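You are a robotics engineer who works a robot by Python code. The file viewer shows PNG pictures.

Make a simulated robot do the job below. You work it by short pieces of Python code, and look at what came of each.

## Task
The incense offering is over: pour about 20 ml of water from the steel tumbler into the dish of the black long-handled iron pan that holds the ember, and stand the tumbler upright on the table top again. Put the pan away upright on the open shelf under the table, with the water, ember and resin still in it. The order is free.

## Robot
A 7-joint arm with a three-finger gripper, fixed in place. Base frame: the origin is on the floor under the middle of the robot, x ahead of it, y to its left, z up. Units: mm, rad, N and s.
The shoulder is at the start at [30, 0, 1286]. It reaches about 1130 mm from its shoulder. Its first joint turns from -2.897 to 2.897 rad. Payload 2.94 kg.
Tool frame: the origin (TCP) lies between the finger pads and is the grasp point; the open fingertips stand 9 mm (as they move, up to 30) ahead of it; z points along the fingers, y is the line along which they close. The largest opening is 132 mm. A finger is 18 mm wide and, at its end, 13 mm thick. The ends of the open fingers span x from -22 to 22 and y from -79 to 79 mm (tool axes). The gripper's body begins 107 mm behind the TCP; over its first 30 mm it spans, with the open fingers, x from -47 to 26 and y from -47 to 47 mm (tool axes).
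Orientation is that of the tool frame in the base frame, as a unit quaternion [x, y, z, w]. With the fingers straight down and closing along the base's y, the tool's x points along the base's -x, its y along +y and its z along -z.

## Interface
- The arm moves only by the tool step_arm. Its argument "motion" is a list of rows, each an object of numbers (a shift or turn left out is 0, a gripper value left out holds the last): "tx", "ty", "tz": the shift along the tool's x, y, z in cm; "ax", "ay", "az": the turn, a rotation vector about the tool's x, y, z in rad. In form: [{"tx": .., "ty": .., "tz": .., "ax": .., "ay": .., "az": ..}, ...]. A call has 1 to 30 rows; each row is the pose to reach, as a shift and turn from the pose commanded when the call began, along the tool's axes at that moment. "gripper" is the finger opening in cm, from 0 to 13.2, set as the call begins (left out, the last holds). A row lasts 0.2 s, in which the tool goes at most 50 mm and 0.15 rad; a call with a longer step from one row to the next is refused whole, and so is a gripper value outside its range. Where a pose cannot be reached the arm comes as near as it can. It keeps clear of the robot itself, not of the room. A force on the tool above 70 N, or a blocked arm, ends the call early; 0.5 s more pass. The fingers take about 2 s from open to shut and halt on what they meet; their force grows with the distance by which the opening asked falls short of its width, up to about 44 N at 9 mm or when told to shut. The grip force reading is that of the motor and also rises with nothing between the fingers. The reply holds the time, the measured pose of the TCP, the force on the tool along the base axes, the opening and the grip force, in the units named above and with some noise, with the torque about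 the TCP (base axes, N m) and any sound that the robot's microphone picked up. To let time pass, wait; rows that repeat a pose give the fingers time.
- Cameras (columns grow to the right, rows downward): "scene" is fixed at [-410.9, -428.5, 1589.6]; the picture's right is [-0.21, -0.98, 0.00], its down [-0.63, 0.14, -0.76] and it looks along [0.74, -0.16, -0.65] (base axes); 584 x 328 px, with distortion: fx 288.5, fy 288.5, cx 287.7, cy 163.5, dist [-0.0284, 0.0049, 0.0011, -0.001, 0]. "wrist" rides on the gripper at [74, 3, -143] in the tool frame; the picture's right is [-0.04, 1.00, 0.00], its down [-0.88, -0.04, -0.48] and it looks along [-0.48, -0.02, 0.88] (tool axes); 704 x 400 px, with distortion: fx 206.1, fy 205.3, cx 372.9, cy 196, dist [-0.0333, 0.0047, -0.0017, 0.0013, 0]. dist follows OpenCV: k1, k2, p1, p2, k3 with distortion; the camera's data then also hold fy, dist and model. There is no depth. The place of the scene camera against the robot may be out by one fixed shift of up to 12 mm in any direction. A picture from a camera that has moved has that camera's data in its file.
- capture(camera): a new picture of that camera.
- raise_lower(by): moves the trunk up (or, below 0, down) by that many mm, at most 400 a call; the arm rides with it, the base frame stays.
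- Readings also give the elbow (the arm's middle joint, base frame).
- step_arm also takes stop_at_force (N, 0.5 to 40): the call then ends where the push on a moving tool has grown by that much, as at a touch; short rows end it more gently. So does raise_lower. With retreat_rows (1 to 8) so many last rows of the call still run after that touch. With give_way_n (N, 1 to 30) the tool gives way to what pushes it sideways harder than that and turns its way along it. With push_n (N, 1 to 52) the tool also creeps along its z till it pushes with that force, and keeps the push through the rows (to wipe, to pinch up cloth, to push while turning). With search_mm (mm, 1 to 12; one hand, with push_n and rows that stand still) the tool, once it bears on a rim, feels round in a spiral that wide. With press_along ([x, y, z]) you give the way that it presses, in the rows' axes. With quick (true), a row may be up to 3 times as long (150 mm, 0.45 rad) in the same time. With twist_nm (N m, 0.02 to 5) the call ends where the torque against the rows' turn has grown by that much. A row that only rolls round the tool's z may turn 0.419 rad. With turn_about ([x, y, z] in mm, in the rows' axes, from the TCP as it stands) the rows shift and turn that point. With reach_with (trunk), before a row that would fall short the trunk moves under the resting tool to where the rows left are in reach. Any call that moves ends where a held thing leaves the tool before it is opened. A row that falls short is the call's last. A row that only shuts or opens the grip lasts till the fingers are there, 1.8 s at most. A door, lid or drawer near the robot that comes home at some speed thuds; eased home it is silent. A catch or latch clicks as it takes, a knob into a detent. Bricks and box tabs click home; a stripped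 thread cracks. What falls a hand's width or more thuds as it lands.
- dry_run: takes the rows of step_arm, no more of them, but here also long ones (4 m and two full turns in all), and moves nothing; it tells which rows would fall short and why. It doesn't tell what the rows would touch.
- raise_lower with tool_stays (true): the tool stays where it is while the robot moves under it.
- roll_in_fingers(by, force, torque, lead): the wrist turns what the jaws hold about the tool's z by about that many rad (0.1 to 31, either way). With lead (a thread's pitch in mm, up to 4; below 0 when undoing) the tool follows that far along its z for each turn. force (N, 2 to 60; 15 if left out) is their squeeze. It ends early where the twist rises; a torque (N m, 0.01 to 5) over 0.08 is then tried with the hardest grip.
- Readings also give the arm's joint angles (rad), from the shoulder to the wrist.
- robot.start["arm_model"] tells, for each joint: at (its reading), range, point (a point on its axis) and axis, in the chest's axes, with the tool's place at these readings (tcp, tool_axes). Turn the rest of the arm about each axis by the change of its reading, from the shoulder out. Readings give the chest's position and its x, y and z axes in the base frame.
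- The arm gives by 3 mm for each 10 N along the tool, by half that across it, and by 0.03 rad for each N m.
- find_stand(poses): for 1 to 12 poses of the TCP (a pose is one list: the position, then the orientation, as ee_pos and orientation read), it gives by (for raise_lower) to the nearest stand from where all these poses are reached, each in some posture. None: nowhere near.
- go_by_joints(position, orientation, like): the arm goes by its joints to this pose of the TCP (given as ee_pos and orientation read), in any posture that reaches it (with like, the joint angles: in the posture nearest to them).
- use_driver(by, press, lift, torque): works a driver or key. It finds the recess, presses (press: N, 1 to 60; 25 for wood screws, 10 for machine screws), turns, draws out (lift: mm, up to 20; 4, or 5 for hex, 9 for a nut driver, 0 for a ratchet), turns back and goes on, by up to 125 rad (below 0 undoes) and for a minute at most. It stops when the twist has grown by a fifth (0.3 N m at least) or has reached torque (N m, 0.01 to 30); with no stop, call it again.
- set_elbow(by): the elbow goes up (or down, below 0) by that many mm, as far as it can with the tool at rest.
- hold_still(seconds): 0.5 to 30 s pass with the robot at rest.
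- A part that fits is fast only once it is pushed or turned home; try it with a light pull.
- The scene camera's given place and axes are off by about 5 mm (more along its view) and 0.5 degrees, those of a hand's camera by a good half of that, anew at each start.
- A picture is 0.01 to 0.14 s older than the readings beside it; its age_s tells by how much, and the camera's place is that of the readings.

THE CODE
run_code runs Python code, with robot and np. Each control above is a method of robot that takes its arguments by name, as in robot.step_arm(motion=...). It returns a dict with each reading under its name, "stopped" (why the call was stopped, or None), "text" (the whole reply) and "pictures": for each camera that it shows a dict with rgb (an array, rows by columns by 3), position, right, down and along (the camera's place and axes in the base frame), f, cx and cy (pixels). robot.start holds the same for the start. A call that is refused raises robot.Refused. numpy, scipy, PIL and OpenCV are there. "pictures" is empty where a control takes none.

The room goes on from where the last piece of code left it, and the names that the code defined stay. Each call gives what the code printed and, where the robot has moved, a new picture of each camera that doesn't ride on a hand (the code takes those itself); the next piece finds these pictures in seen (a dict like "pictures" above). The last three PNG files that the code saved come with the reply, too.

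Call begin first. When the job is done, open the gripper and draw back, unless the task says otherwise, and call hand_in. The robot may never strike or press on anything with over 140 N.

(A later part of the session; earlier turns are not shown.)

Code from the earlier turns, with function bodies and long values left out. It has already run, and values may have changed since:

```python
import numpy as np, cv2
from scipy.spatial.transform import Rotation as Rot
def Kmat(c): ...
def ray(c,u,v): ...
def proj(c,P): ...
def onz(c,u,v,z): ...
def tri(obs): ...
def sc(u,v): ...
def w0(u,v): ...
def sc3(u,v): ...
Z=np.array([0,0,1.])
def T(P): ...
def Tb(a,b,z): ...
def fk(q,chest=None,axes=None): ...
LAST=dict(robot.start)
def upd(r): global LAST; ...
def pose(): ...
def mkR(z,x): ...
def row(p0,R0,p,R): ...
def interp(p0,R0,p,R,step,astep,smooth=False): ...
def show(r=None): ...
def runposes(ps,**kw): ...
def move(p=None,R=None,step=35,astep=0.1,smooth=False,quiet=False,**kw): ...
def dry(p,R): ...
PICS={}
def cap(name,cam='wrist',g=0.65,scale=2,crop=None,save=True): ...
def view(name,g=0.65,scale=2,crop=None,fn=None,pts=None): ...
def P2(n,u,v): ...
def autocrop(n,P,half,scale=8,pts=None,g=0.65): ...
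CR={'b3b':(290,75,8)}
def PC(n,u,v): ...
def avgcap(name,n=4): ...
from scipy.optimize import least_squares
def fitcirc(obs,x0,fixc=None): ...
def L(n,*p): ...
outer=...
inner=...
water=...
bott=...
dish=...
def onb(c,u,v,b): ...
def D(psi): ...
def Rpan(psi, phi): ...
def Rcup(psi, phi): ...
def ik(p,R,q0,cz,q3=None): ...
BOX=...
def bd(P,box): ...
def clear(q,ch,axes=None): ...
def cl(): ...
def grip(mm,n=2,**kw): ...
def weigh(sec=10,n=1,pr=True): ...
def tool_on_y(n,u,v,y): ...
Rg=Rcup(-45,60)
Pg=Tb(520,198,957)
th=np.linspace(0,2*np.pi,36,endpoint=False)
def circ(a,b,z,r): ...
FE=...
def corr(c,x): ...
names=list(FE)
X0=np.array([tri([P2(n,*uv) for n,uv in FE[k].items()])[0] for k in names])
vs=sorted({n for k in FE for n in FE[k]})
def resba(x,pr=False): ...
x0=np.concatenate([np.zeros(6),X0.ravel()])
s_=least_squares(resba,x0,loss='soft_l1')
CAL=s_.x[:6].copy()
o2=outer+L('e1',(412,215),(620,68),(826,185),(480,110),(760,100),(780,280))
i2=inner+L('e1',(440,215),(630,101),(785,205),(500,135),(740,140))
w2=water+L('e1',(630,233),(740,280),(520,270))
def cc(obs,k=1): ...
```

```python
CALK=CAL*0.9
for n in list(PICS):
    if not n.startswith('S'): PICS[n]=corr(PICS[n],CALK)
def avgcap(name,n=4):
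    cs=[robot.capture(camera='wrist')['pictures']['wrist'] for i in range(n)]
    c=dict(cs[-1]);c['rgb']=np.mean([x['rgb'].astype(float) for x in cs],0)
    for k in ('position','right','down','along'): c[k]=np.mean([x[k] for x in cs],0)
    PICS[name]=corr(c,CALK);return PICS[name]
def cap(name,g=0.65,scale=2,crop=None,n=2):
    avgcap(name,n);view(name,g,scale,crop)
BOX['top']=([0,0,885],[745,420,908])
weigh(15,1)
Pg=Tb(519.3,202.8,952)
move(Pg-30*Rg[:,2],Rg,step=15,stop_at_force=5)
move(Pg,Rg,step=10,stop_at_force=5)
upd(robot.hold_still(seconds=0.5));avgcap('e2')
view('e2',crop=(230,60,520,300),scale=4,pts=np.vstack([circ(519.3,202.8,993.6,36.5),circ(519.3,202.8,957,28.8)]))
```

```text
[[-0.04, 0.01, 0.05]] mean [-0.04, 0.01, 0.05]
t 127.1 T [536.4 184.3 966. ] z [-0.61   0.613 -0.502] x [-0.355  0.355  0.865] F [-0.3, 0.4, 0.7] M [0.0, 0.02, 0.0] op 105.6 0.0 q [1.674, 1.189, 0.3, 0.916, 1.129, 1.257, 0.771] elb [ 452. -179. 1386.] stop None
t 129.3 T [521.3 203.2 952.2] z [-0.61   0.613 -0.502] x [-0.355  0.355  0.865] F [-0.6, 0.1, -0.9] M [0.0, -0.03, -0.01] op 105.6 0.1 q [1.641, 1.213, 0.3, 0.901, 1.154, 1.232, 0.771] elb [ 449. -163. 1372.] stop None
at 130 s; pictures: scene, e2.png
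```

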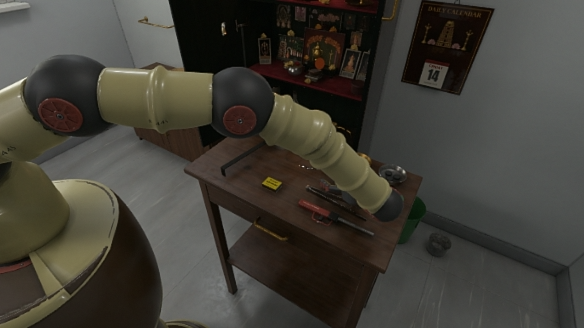

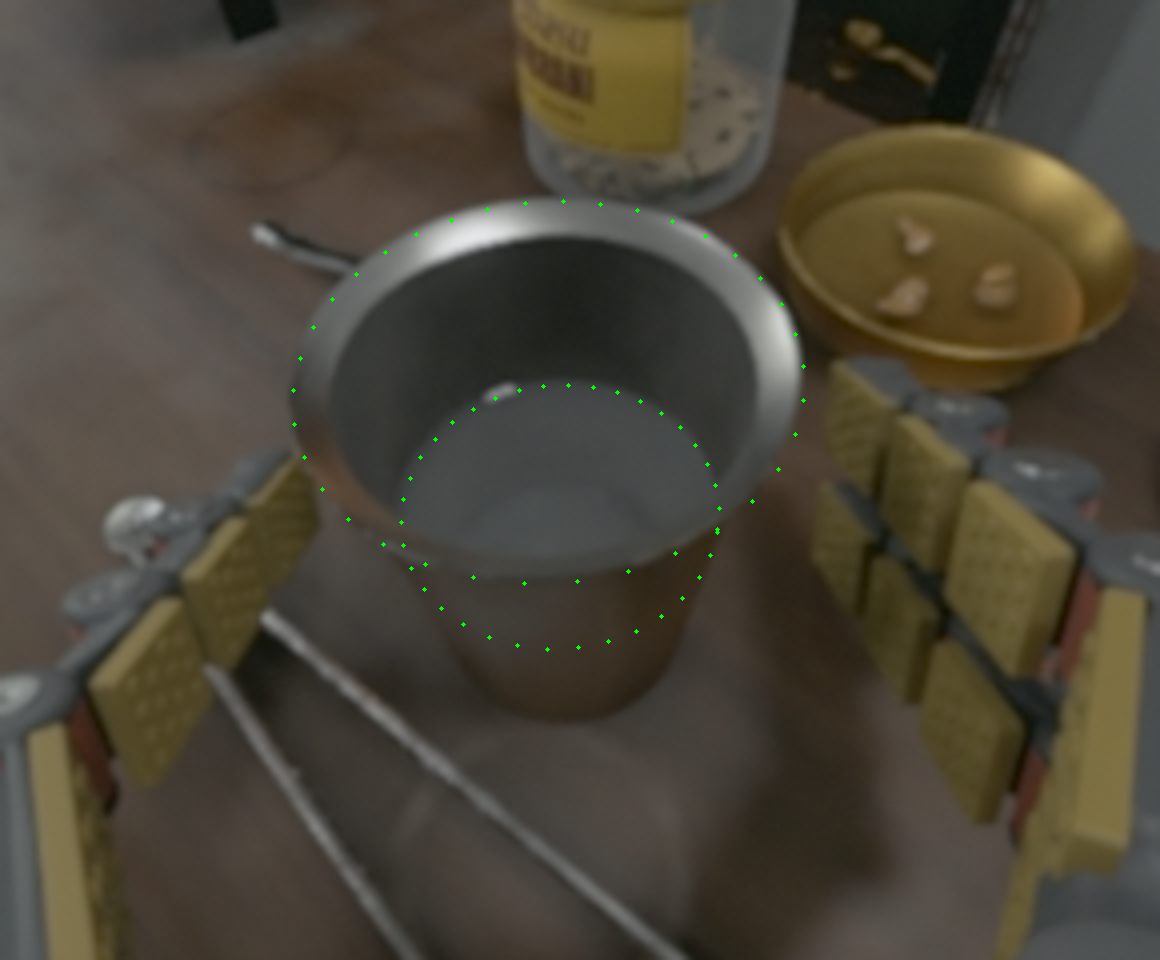

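```python
move(Pg,Rg,step=10)
def setgrip(mm,n=8):
    r=upd(robot.step_arm(motion=[{'tx':0}]*n,gripper=mm/10));show();print('  mean',r.get('mean force'));return r
setgrip(70);setgrip(62,5);setgrip(52,6)
avgcap('e3');view('e3',crop=(230,60,520,300),scale=4,pts=np.vstack([circ(519.3,202.8,993.6,36.5),circ(519.3,202.8,957,28.8)]))
```

```text
t 130.4 T [520.  201.2 952.2] z [-0.61   0.613 -0.502] x [-0.355  0.355  0.865] F [-0.8, -0.6, 0.1] M [0.01, 0.03, 0.03] op 105.6 0.1 q [1.641, 1.206, 0.305, 0.908, 1.157, 1.229, 0.768] elb [ 449. -166. 1376.] stop None
t 132.9 T [520.3 201.  952.3] z [-0.611  0.612 -0.502] x [-0.355  0.356  0.865] F [0.1, 0.2, 0.7] M [0.01, 0.03, 0.02] op 70.0 0.1 q [1.641, 1.206, 0.304, 0.908, 1.155, 1.229, 0.77] elb [ 449. -166. 1376.] stop None
  mean [0.09, -0.23, 0.02]
t 134.7 T [519.7 200.9 952.3] z [-0.606  0.616 -0.504] x [-0.353  0.359  0.864] F [0.5, -1.1, 0.0] M [-0.01, -0.02, -0.02] op 62.1 0.0 q [1.641, 1.206, 0.305, 0.908, 1.155, 1.229, 0.77] elb [ 449. -166. 1376.] stop None
  mean [0.14, -0.03, 0.04]
t 136.7 T [519.5 201.2 952.1] z [-0.611  0.618 -0.495] x [-0.346  0.353  0.869] F [0.5, -0.1, 0.6] M [0.06, -0.03, -0.07] op 60.8 32.6 q [1.641, 1.211, 0.304, 0.904, 1.161, 1.236, 0.768] elb [ 444. -169. 1373.] stop None
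  mean [0.54, 0.13, 0.49]
at 137 s; pictures: scene, e3.png
```

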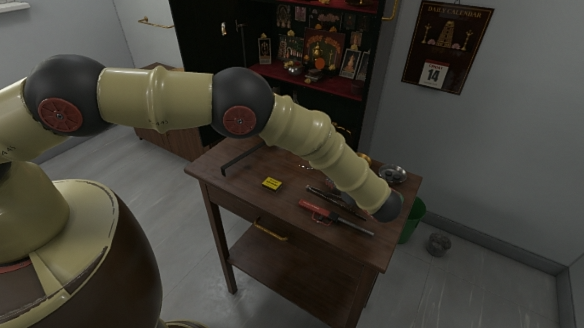

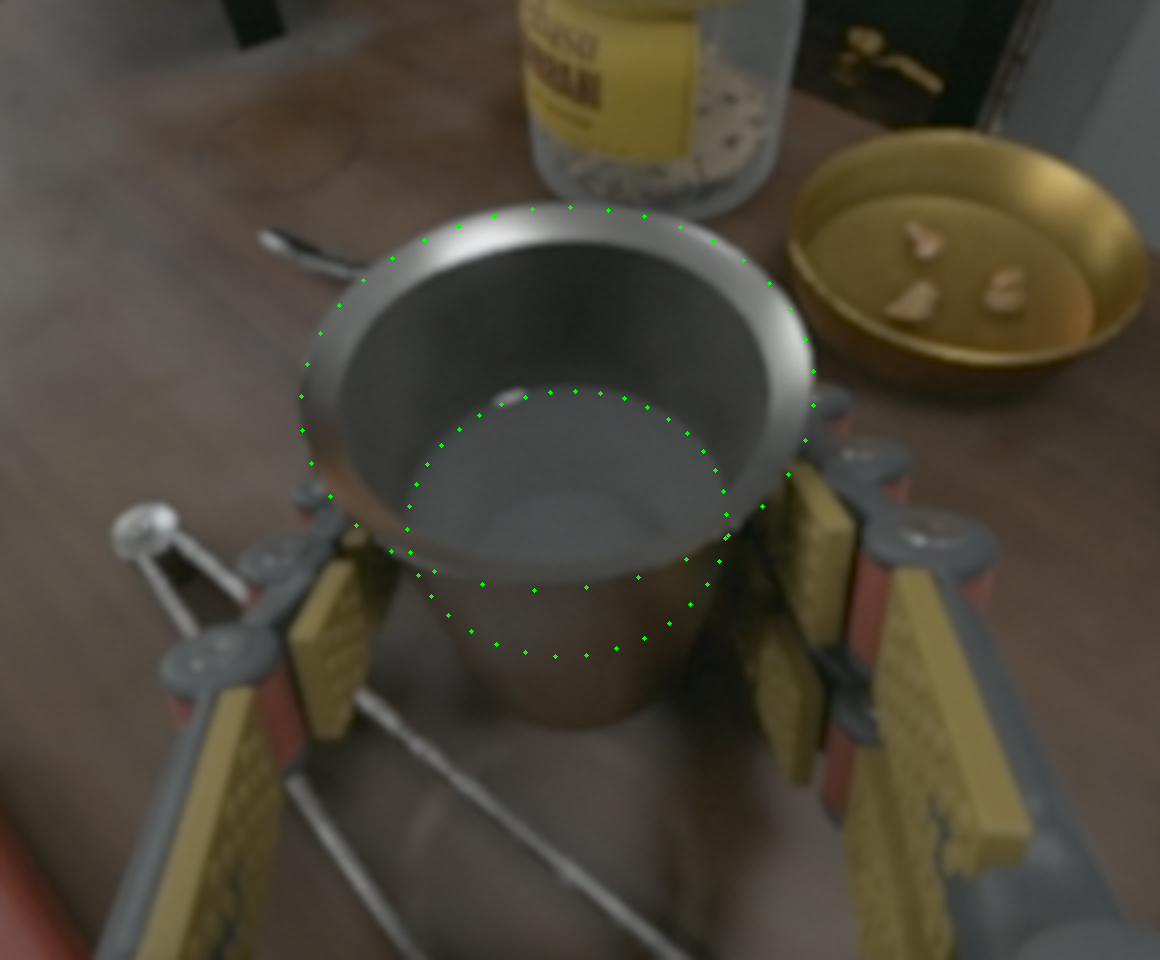

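```python
pG,RG=pose()
move(Pg+25*Z,Rg,step=8,smooth=True)
move(Tb(500,190,1070),Rg,step=15,smooth=True)
upd(robot.hold_still(seconds=2))
W_before=weigh(30,2)
show()
avgcap('e4',6);view('e4',crop=(230,60,520,300),scale=4)
```

```text
t 138.0 T [519.5 203.8 977.2] z [-0.616  0.606 -0.504] x [-0.354  0.358  0.864] F [-0.5, -0.4, -1.4] M [-0.04, -0.01, 0.0] op 60.3 32.5 q [1.637, 1.166, 0.302, 0.93, 1.143, 1.243, 0.792] elb [ 444. -166. 1394.] stop None
t 140.5 T [ 497.3  188.3 1069.5] z [-0.613  0.612 -0.5  ] x [-0.357  0.35   0.866] F [0.6, -0.5, -1.6] M [0.0, 0.03, -0.02] op 60.3 32.9 q [1.635, 0.925, 0.349, 1.122, 1.152, 1.239, 0.785] elb [ 422. -185. 1482.] stop None
[[0.01, -0.01, -1.68], [-0.03, -0.02, -1.67]] mean [-0.01, -0.015, -1.675]
t 202.5 T [ 497.2  188.3 1069.5] z [-0.613  0.612 -0.5  ] x [-0.357  0.35   0.866] F [0.7, 0.4, -2.0] M [0.02, 0.0, 0.03] op 60.3 32.4 q [1.635, 0.925, 0.349, 1.122, 1.152, 1.239, 0.785] elb [ 422. -185. 1482.] stop None
at 203 s; pictures: scene, e4.png
```

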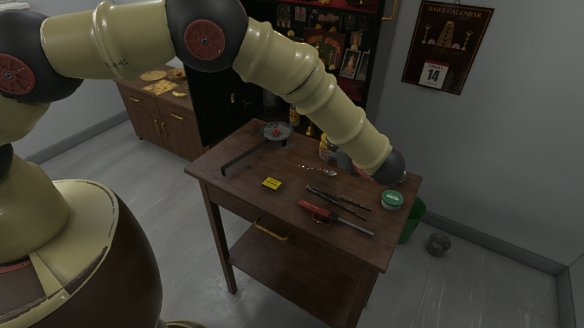

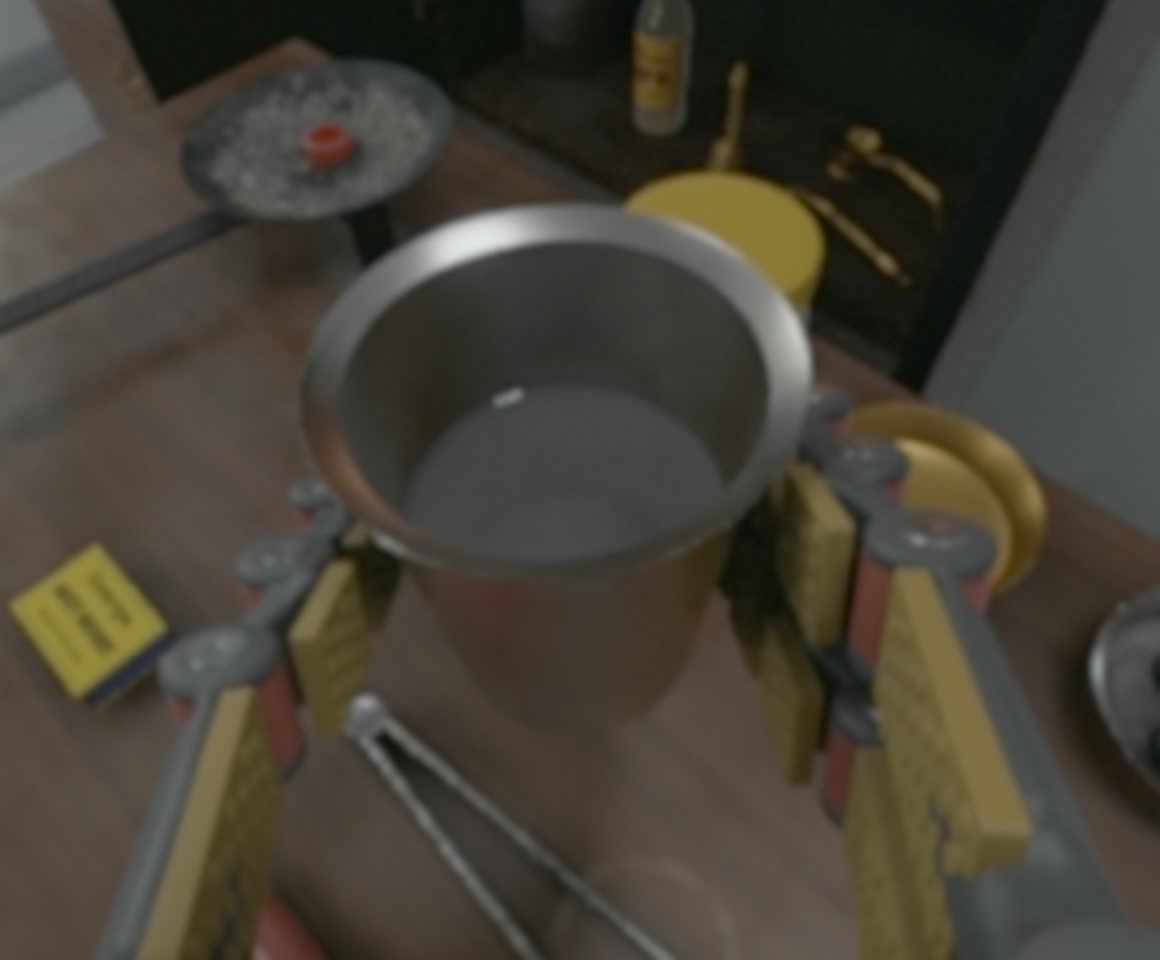

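```python
zz=np.arange(907,993.6,0.25)+0.125
rr=np.interp(zz,[907,957,989.7,993.6],[25.8,28.8,30.8,36.5])
def vol(theta,lip):
    r0,z0=lip;t=np.tan(np.radians(theta))
    x=r0+(zz-z0)/t   # wet where X> x
    u=np.clip(x/rr,-1,1);a=rr**2*(np.arccos(u)-u*np.sqrt(1-u*u))
    return (a*(zz<z0)).sum()*0.25/1000
V0=(np.pi*rr**2*(zz<957.3)).sum()*0.25/1000;print(V0)
for t in range(42,58): print(t,round(V0-vol(t,(30.8,989.7)),1),round(V0-vol(t,(36.5,993.6)),1))
dP=D(-45);DC=Tb(196.5,316.4,964)
LIP=DC-20*dP;LIP[2]=1005
def pourpose(th,dz=0):
    t=np.radians(th);ax=dP*np.sin(t)+Z*np.cos(t);fw=dP*np.cos(t)-Z*np.sin(t)
    lip=LIP+Z*(dz+max(0,45-th)*1.25)
    return lip-41.6*ax-36.5*fw,Rcup(-45,60-th)
def dishclear(th):
    p,R=pourpose(th);t=np.radians(th);ax=dP*np.sin(t)+Z*np.cos(t);fw=dP*np.cos(t)-Z*np.sin(t);sd=np.cross(ax,fw)
    pts=np.array([p+ax*(z-952)+(r+1)*(fw*np.cos(u)+sd*np.sin(u)) for z,r in zip(np.r_[905,zz[::8]],np.r_[26,rr[::8]]) for u in th_])
    rad=np.linalg.norm((pts-DC)[:,:2],axis=1);return np.hypot(np.maximum(rad-67,0),np.maximum(pts[:,2]-964,0)).min().round(1),T(p).round()
th_=np.linspace(0,2*np.pi,36)
for t in (0,10,20,30,40,45,50,55): print(t,dishclear(t))
p,R=pourpose(0,20)
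move(Tb(330,205,1060),Rg,step=18,smooth=True)
move(p,R,step=15,smooth=True);cl()
upd(robot.hold_still(seconds=1));cap('f0')
```

```text
117.83947278092965
42 -14.3 -11.1
43 -11.8 -8.1
44 -9.3 -5.0
45 -6.6 -1.9
46 -3.9 1.3
47 -1.1 4.7
48 1.8 8.1
49 4.8 11.6
50 7.8 15.3
51 11.0 19.0
52 14.3 23.0
53 17.8 27.0
54 21.3 31.2
55 25.0 35.6
56 28.9 40.0
57 32.9 44.4
0 (np.float64(8.6), array([ 236.,  276., 1020.]))
10 (np.float64(0.0), array([ 241.,  272., 1014.]))
20 (np.float64(0.0), array([ 245.,  268., 1010.]))
30 (np.float64(0.0), array([ 248.,  265., 1006.]))
40 (np.float64(2.9), array([ 249.,  264., 1003.]))
45 (np.float64(4.0), array([ 250.,  263., 1001.]))
50 (np.float64(9.4), array([ 250.,  263., 1006.]))
55 (np.float64(14.8), array([ 250.,  263., 1011.]))
t 205.9 T [ 330.2  206.8 1059.4] z [-0.611  0.614 -0.5  ] x [-0.357  0.35   0.866] F [-0.2, -0.3, -1.1] M [-0.01, -0.01, -0.03] op 60.3 32.9 q [1.436, 0.7, 0.513, 1.403, 1.391, 1.063, 0.597] elb [ 343. -154. 1535.] stop None
t 209.4 T [ 237.7  276.  1041.5] z [-0.61   0.613 -0.502] x [-0.353  0.357  0.865] F [0.6, 0.1, -1.2] M [0.0, 0.03, -0.03] op 60.3 32.8 q [1.25, 0.744, 0.52, 1.351, 1.545, 0.97, 0.616] elb [ 286. -110. 1514.] stop None
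  clear [(181, 'wr', 'top'), (199, 'wr', 'apron')] wrist [ 404.  107. 1179.] trunk [-387.0, 153.0]
at 210 s; pictures: scene, f0.png
```

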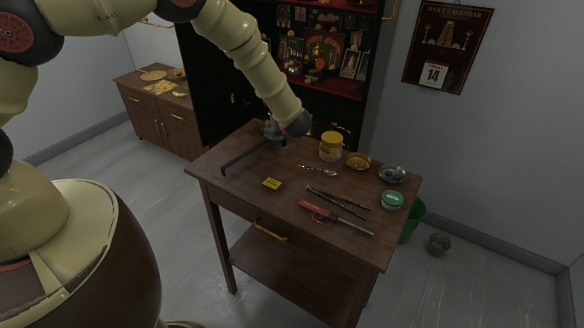

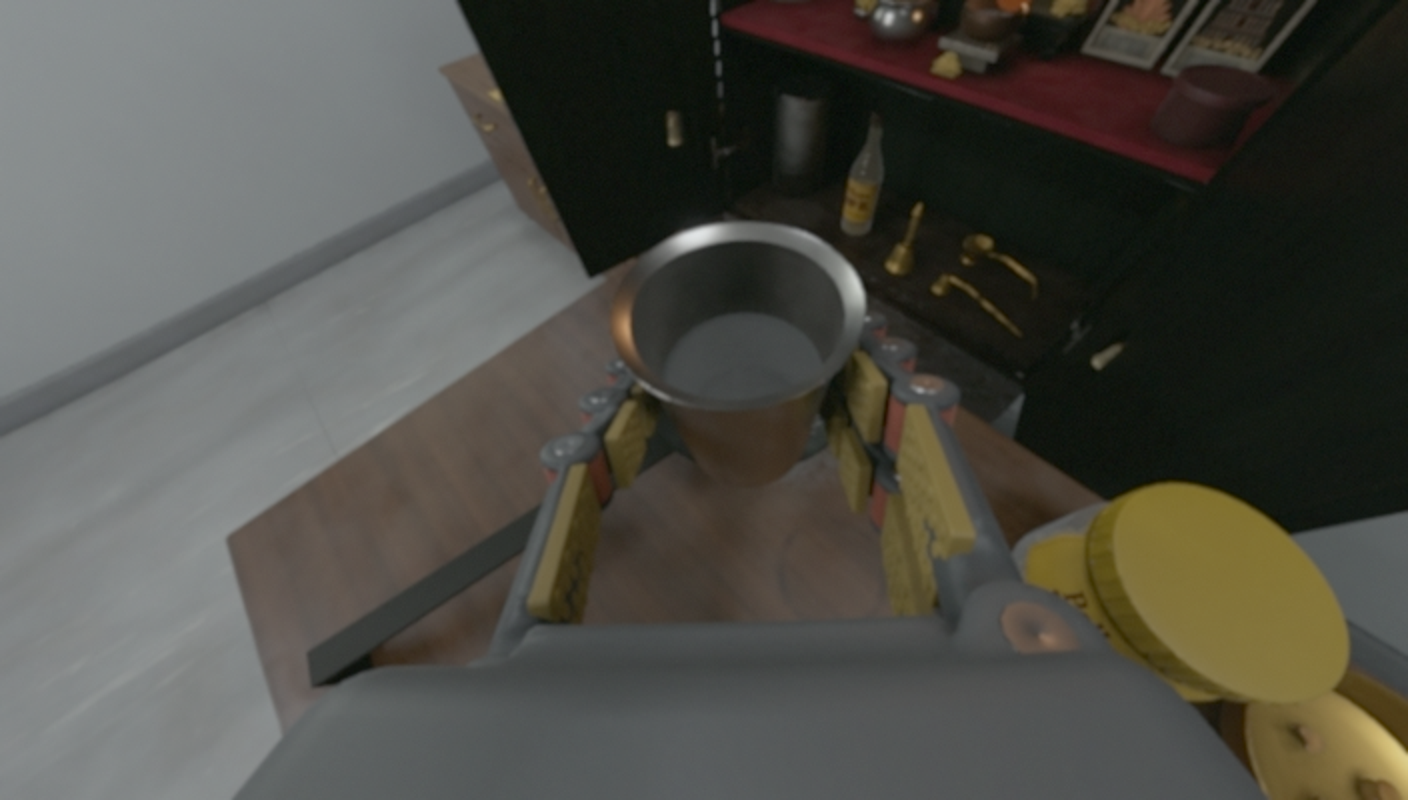

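```python
LIP[2]=1012
def pourpose(th,dz=0):
    t=np.radians(th);ax=dP*np.sin(t)+Z*np.cos(t);fw=dP*np.cos(t)-Z*np.sin(t)
    lip=LIP+Z*(dz+np.interp(th,[0,10,20,30,40,46,52],[66,58,46,31,12,3,0]))
    return lip-41.6*ax-36.5*fw,Rcup(-45,60-th)
for t in (0,5,10,15,20,25,30,35,40,43,46,50,55):
    p,R=pourpose(t);print(t,dishclear(t),'finger low',round(min((p+R@np.array([x,0,30]))[2] for x in (-22,22))-964))
def tiltto(t0,t1,rate=3.0,hold=0):
    n=max(1,int(np.ceil(abs(t1-t0)/rate)))
    ps=[pourpose(t) for t in np.linspace(t0,t1,n+1)[1:]];ps+=[ps[-1]]*hold
    r=runposes(ps);show();print('  tilt',tiltnow());return r
def tiltnow():
    p,R=pose();ax=R@(Rg.T@Z);return round(float(np.degrees(np.arctan2(ax@dP,ax[2]))),2),round(float(np.degrees(np.arcsin(ax@np.cross(dP,Z)))),2)
move(*pourpose(0),step=10)
W0_=weigh(20,1)
tiltto(0,38,2.0)
upd(robot.hold_still(seconds=2))
W38=weigh(30,1)
avgcap('f1');view('f1',crop=(230,20,520,260),scale=4,pts=np.vstack([circ(196.5,316.4,964,67),[DC-20*dP-14*Z]]))
```

```text
0 (np.float64(25.4), array([ 236.,  276., 1036.])) finger low 38
5 (np.float64(22.6), array([ 239.,  274., 1036.])) finger low 37
10 (np.float64(20.4), array([ 241.,  272., 1035.])) finger low 35
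15 (np.float64(16.9), array([ 243.,  270., 1033.])) finger low 32
20 (np.float64(14.0), array([ 245.,  268., 1031.])) finger low 30
25 (np.float64(10.2), array([ 246.,  266., 1028.])) finger low 27
30 (np.float64(8.9), array([ 248.,  265., 1025.])) finger low 24
35 (np.float64(10.9), array([ 249.,  264., 1020.])) finger low 20
40 (np.float64(11.7), array([ 249.,  264., 1016.])) finger low 16
43 (np.float64(12.3), array([ 250.,  263., 1014.])) finger low 15
46 (np.float64(12.7), array([ 250.,  263., 1012.])) finger low 14
50 (np.float64(15.8), array([ 250.,  263., 1014.])) finger low 17
55 (np.float64(20.8), array([ 250.,  263., 1018.])) finger low 22
t 211.1 T [ 235.7  276.9 1036.2] z [-0.612  0.612 -0.5  ] x [-0.351  0.356  0.866] F [0.1, -0.6, -1.2] M [0.01, 0.01, 0.01] op 60.3 33.3 q [1.25, 0.756, 0.522, 1.342, 1.548, 0.97, 0.611] elb [ 287. -108. 1511.] stop None
[[0.06, 0.0, -1.68]] mean [0.06, 0.0, -1.68]
t 235.3 T [ 250.4  265.  1017.2] z [-0.268  0.266 -0.926] x [-0.654  0.655  0.377] F [0.1, -0.6, -1.6] M [-0.01, -0.01, 0.0] op 60.3 32.6 q [1.087, 0.768, 0.272, 1.41, 0.641, 0.6, 1.522] elb [ 229.  -94. 1562.] stop None
  tilt (37.85, 0.08)
[[0.01, 0.03, -1.7]] mean [0.01, 0.03, -1.7]
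at 267 s; pictures: scene, f1.png
```

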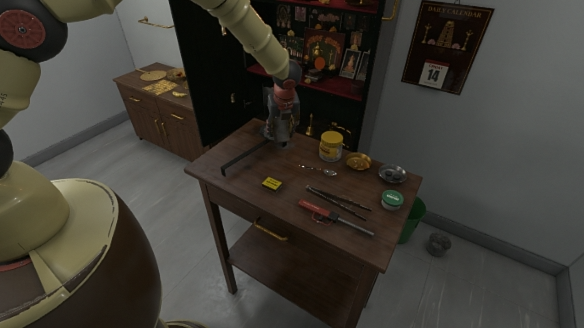

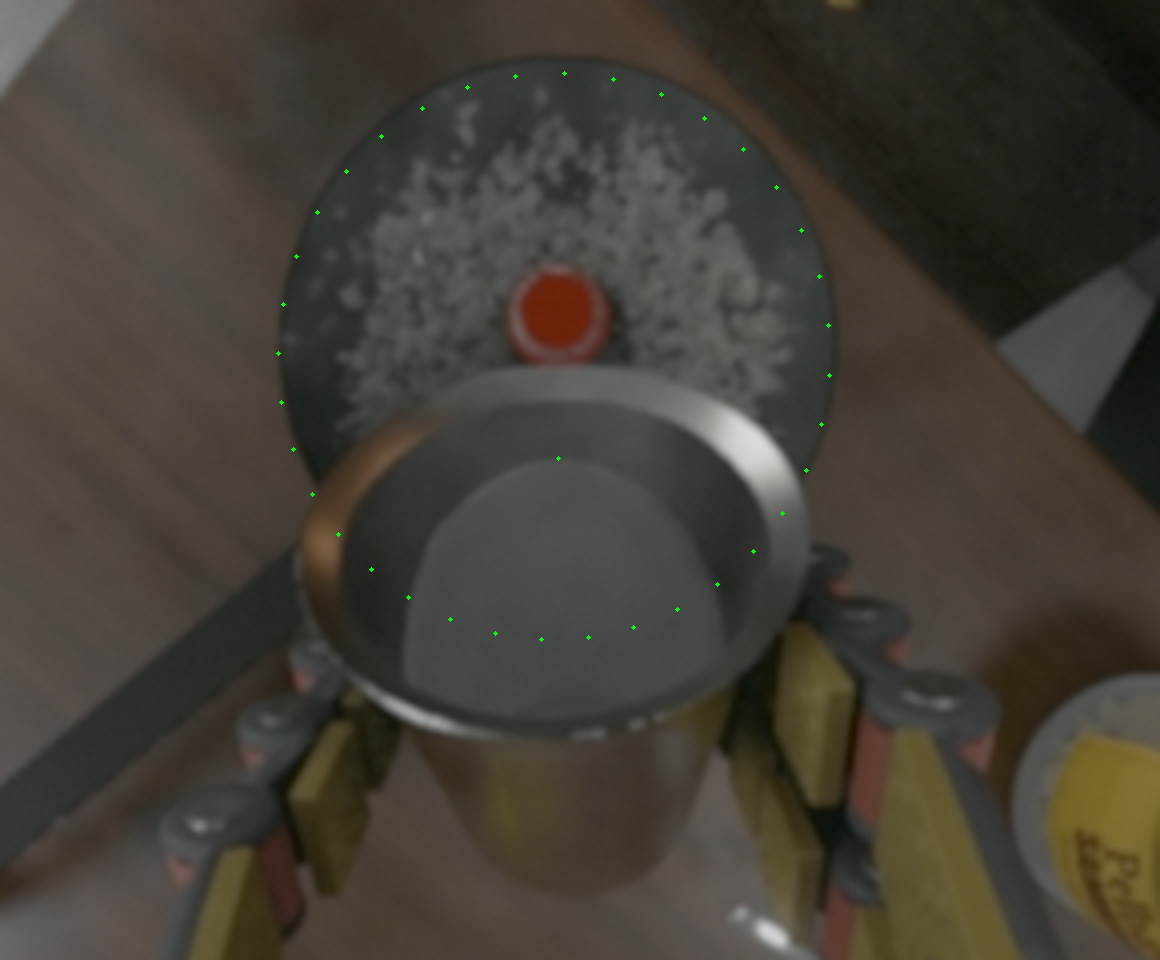

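```python
W38b=weigh(30,1)
WB=np.average([-1.68,-1.67,-1.68,-1.70,W38b[2]],weights=[3,3,2,3,3]);print(WB)
LIP+=3*dP
tiltto(38,45,1.0);upd(robot.hold_still(seconds=1))
avgcap('f2',2);view('f2',crop=(230,20,520,260),scale=3)
tiltto(45,48,0.75)
avgcap('f3',1);view('f3',crop=(230,20,520,260),scale=3)
upd(robot.hold_still(seconds=2));print(LAST['text'])
w=weigh(10,1);print('poured ml',(w[2]-WB)/9.81*1000)
avgcap('f4',2);view('f4',crop=(230,20,520,260),scale=3)
```

```text
[[0.04, -0.02, -1.68]] mean [0.04, -0.02, -1.68]
-1.682142857142857
t 299.1 T [ 248.3  264.6 1012.6] z [-0.186  0.179 -0.966] x [-0.686  0.68   0.258] F [-1.0, -0.2, -2.6] M [0.01, 0.01, 0.0] op 60.3 32.7 q [1.044, 0.806, 0.225, 1.384, 0.396, 0.632, 1.77] elb [ 214.  -86. 1560.] stop None
  tilt (45.05, -0.09)
t 301.2 T [ 245.6  265.4 1012.8] z [-0.144  0.149 -0.978] x [-0.689  0.695  0.207] F [-0.1, 0.1, -1.7] M [-0.02, 0.02, -0.02] op 60.3 32.1 q [1.023, 0.813, 0.211, 1.377, 0.302, 0.644, 1.878] elb [ 208.  -82. 1559.] stop None
  tilt (48.06, 0.1)
clock: 303.6
ee_pos: [447.5, -590.4, 1012.6]
orientation: [0.995, 0.004, 0.105, 0.001]
contact_force: [-0.1, -0.4, -2.2]
mean force: [0.11, -0.11, -1.76]
torque: [-0.01, -0.01, 0.0]
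opening: 60.3
grip_force: 32.2
joint angles: [1.023, 0.815, 0.211, 1.375, 0.302, 0.644, 1.878]
elbow: [226.0, -319.7, 1558.0]
trunk travel left (down, up): [-387.0, 153.0]
chest position: [5.4, -5.5, 1323.0]
chest axes: [[1.0, 0.0, -0.0038], [0.0, 1.0, 0.0043], [0.0038, -0.0043, 1.0]]
[[0.01, 0.01, -1.66]] mean [0.01, 0.01, -1.66]
poured ml 2.2571719819426117
at 314 s; pictures: scene, f2.png, f3.png, f4.png
```

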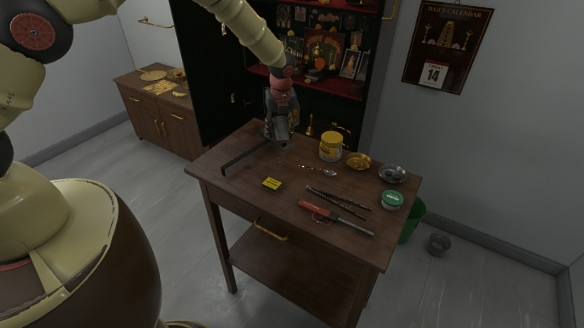

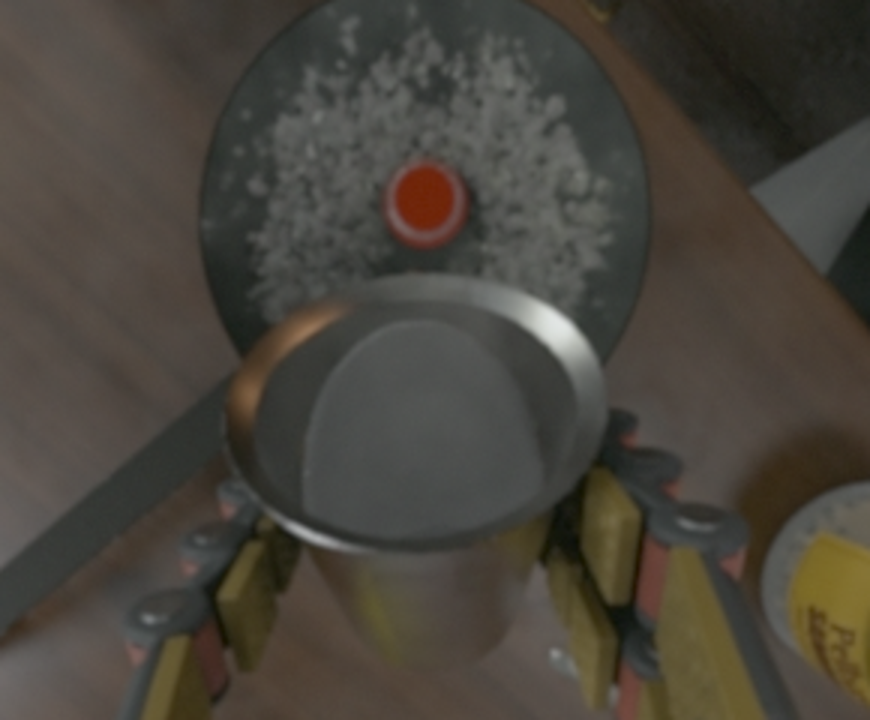

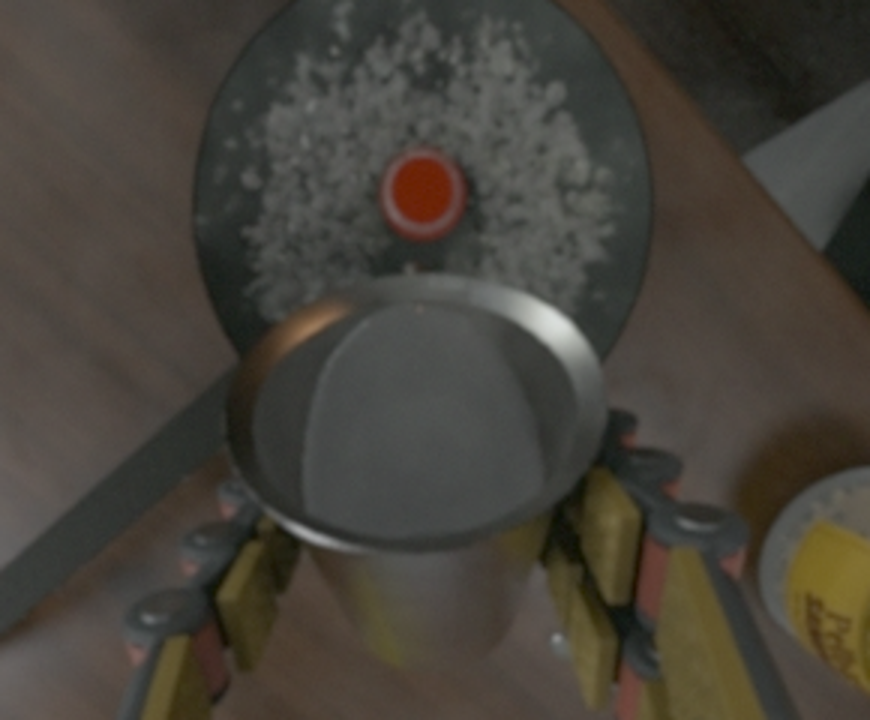

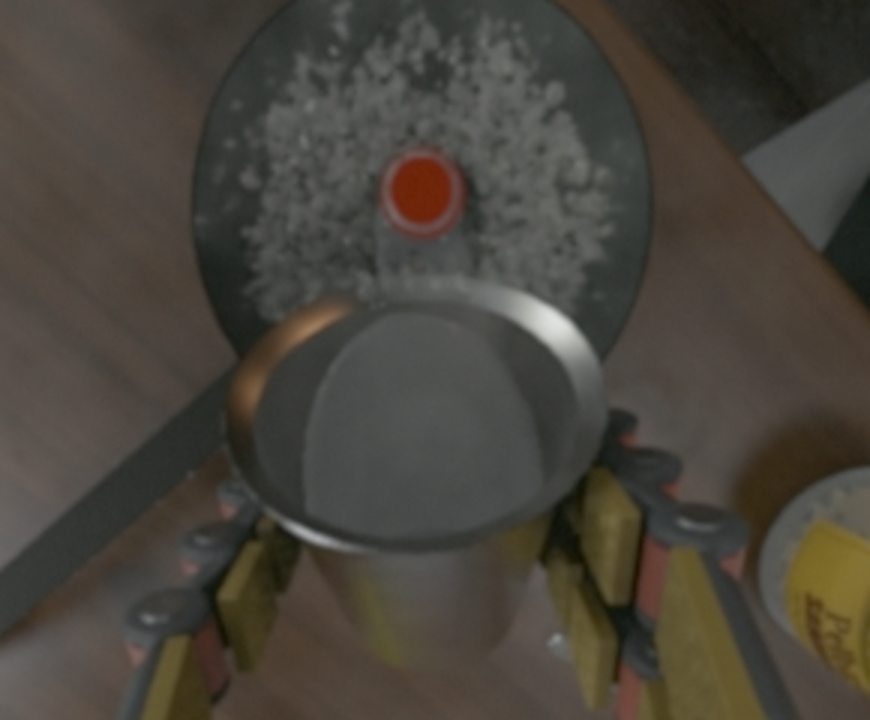

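```python
def ml(w): return round((w[2]-WB)/9.81*1000,1)
print('at 48:',ml(weigh(20,1)))
tiltto(48,50,0.5)
avgcap('f5',1);view('f5',crop=(230,0,520,260),scale=3)
print('at 50:',ml(weigh(8,1)))
print('at 50:',ml(weigh(20,1)))
avgcap('f6',2);view('f6',crop=(230,0,520,260),scale=3)
```

```text
[[0.02, 0.0, -1.7]] mean [0.02, 0.0, -1.7]
at 48: -1.8
t 334.9 T [ 247.1  264.8 1014.8] z [-0.123  0.125 -0.985] x [-0.696  0.697  0.175] F [-0.2, 0.4, -1.5] M [0.03, 0.0, 0.02] op 60.3 32.7 q [1.016, 0.824, 0.201, 1.363, 0.244, 0.672, 1.927] elb [ 207.  -83. 1555.] stop None
  tilt (49.9, -0.01)
[[-0.04, 0.02, -1.56]] mean [-0.04, 0.02, -1.56]
at 50: 12.5
[[0.05, -0.08, -1.61]] mean [0.05, -0.08, -1.61]
at 50: 7.4
at 363 s; pictures: scene, f5.png, f6.png
```

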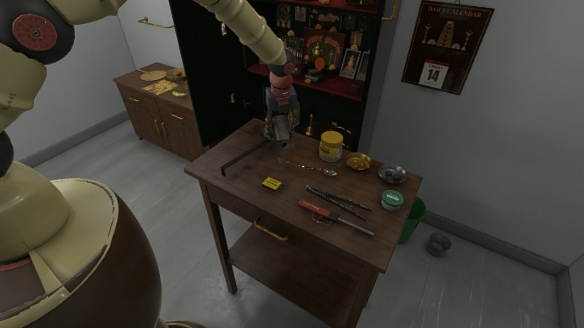

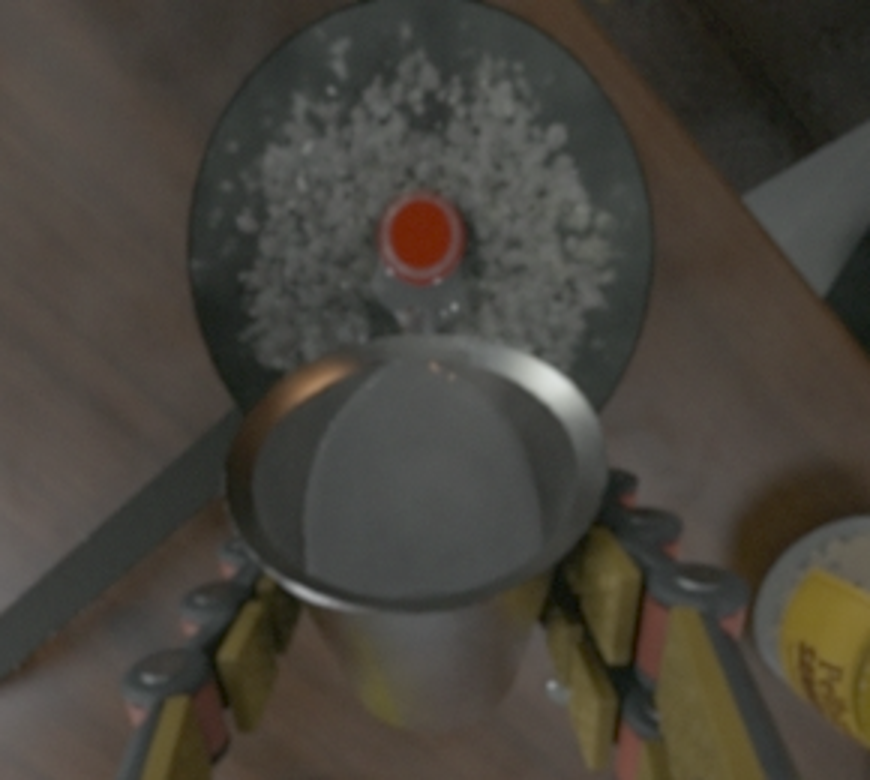

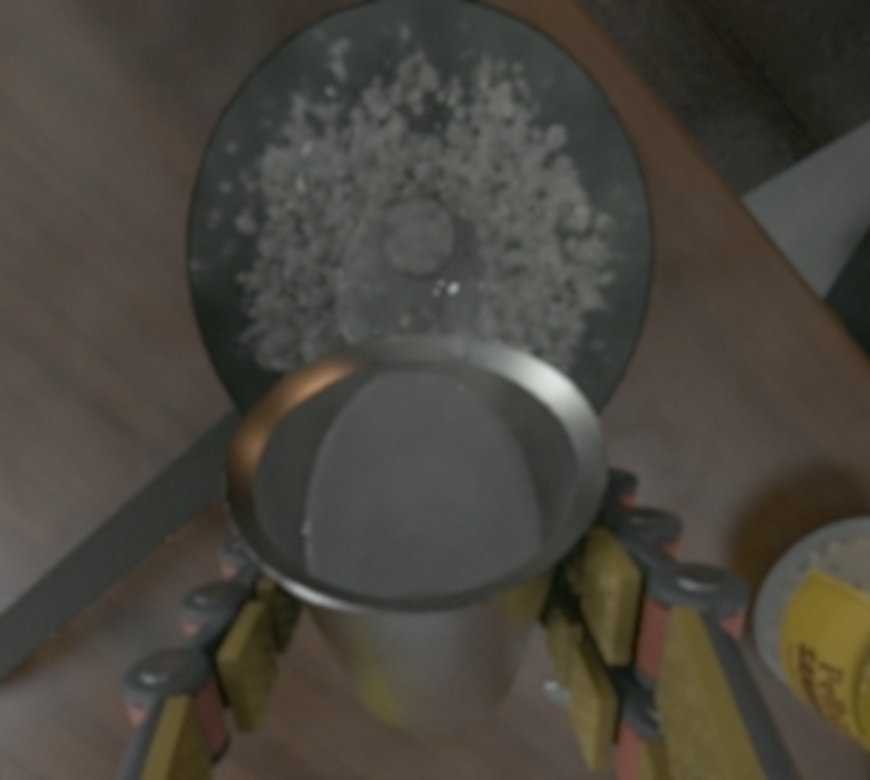

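```python
tiltto(50,0,2.0)
upd(robot.hold_still(seconds=3))
w50=weigh(30,3);print(ml(w50))
avgcap('f7',8)
def prof(n,u0=364,u1=380,v0=105,v1=175):
    im=PICS[n]['rgb'].mean(2);return im[v0:v1,u0:u1].mean(1)
import matplotlib
```

```text
t 368.7 T [ 235.4  279.6 1036.4] z [-0.61   0.613 -0.502] x [-0.353  0.357  0.865] F [0.0, -0.4, -1.1] M [0.02, 0.0, 0.03] op 60.3 32.0 q [1.244, 0.768, 0.522, 1.335, 1.559, 0.963, 0.602] elb [ 288. -102. 1514.] stop None
  tilt (0.15, 0.07)
[[-0.02, -0.02, -1.58], [0.01, 0.01, -1.58], [-0.05, 0.02, -1.6]] mean [-0.02, 0.0033, -1.5867]
9.7
Traceback (most recent call last):
  File "code31", line 8, in <module>
    import matplotlib
ModuleNotFoundError: No module named 'matplotlib'
at 462 s; pictures: scene
```

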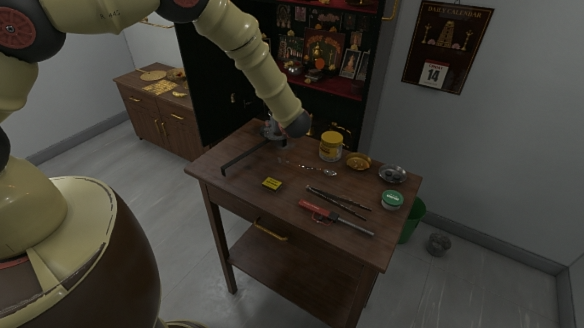

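```python
def prof(n,u0=368,u1=380,v0=105,v1=180):
    im=PICS[n]['rgb'].mean(2);return im[v0:v1,u0:u1].mean(1)
def edges(n):
    p=prof(n);g=np.gradient(p);out=[]
    for lo,hi,sg in ((116,126,-1),(148,176,1)):
        seg=sg*g[lo-105:hi-105];i=int(np.argmax(seg));k=np.arange(max(0,i-2),min(len(seg),i+3));w=np.maximum(seg[k],0);out.append(lo+(k*w).sum()/w.sum())
    return out
def level(n,v):
    c=PICS[n];o,d=ray(c,374,v);return o,d
for n in ('e3','e4','f0','f7'): print(n,edges(n))
view('f0',crop=(290,90,460,230),scale=6,fn='x0.png');view('f7',crop=(290,90,460,230),scale=6,fn='x1.png')
c=PICS['e3']
for z in (957.3,955,952,950,948):
    r=np.interp(z,[907,957,989.7],[25.8,28.8,30.8]);print(z,proj(c,Tb(519.3,202.8,z)+r*dP),round(V0-(np.pi*rr**2*(zz<z)).sum()*0.25/1000,1))
```

```text
e3 [np.float64(119.7829042320406), np.float64(156.26184160666918)]
e4 [np.float64(119.77266459841434), np.float64(156.3744408945687)]
f0 [np.float64(119.823791125161), np.float64(156.10954411282387)]
f7 [np.float64(119.95106332280932), np.float64(158.9211906106316)]
957.3 [[370.172 157.168]] 0.0
955 [[370.314 159.247]] 5.8
952 [[370.495 161.888]] 13.5
950 [[370.613 163.607]] 18.6
948 [[370.729 165.294]] 23.7
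at 462 s; pictures: x0.png, x1.png
```

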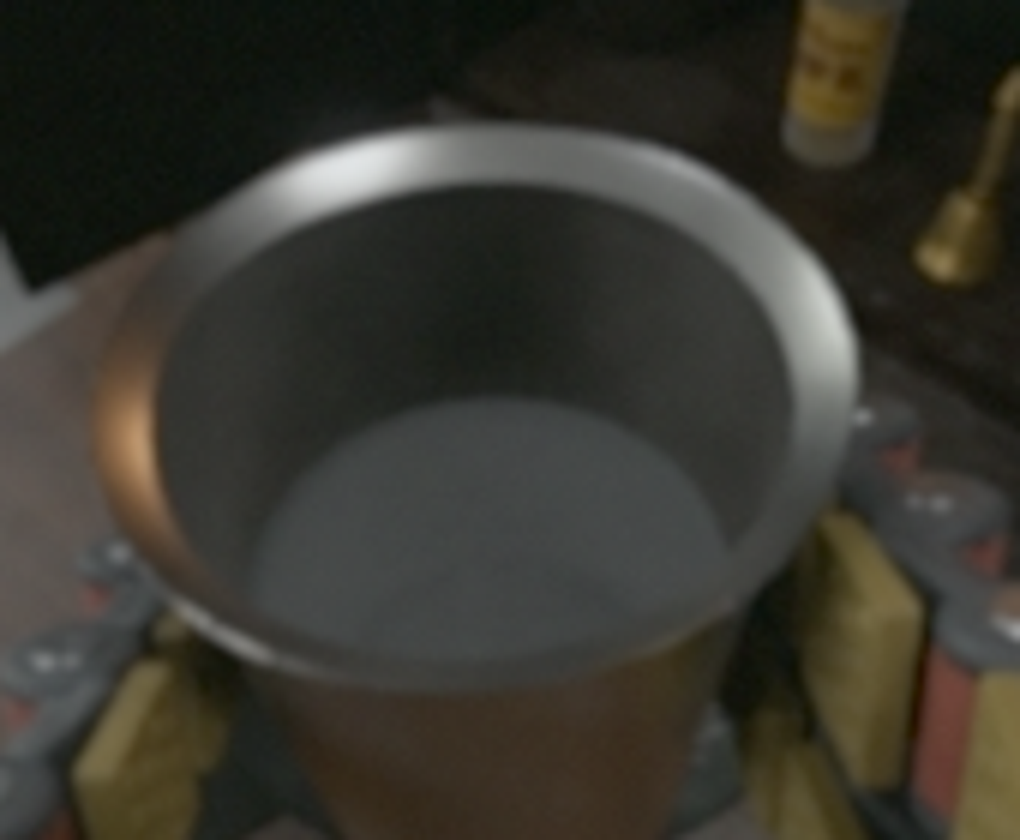

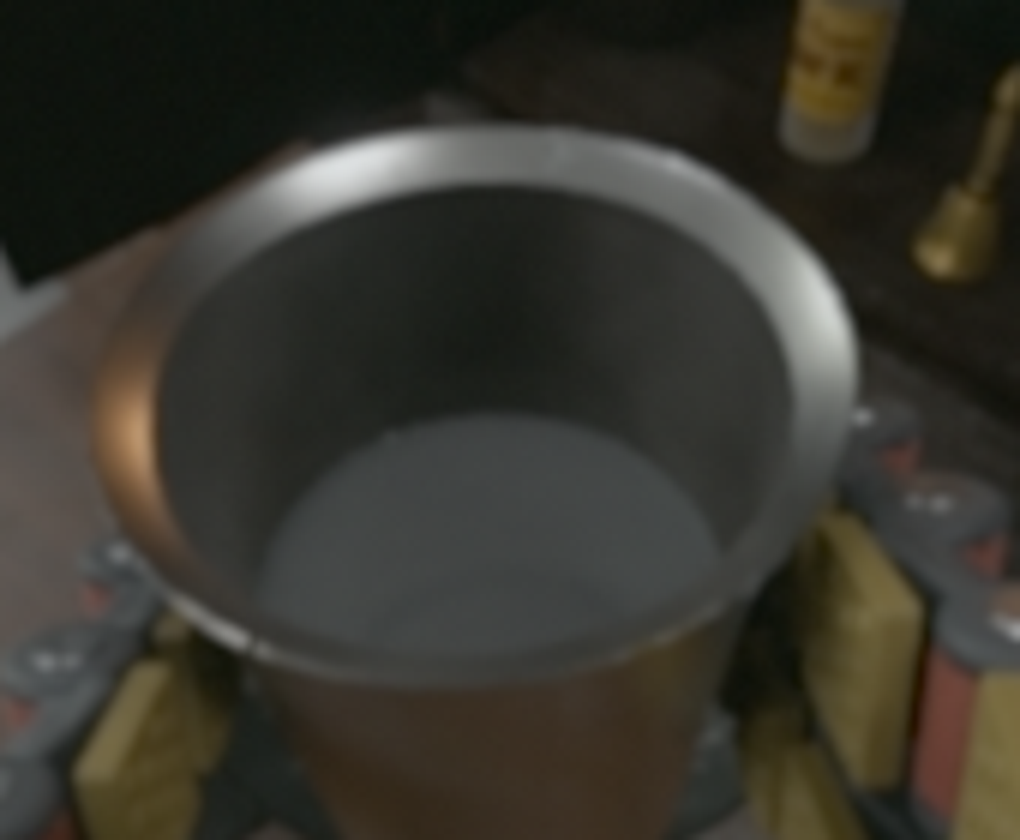

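```python
PICS['S2']=robot.capture(camera='scene')['pictures']['scene']
view('S2',crop=(240,110,340,185),scale=10);view('S1',crop=(240,110,340,185),scale=10);view('f7')
```

```text
at 462 s; pictures: S2.png, S1.png, f7.png
```

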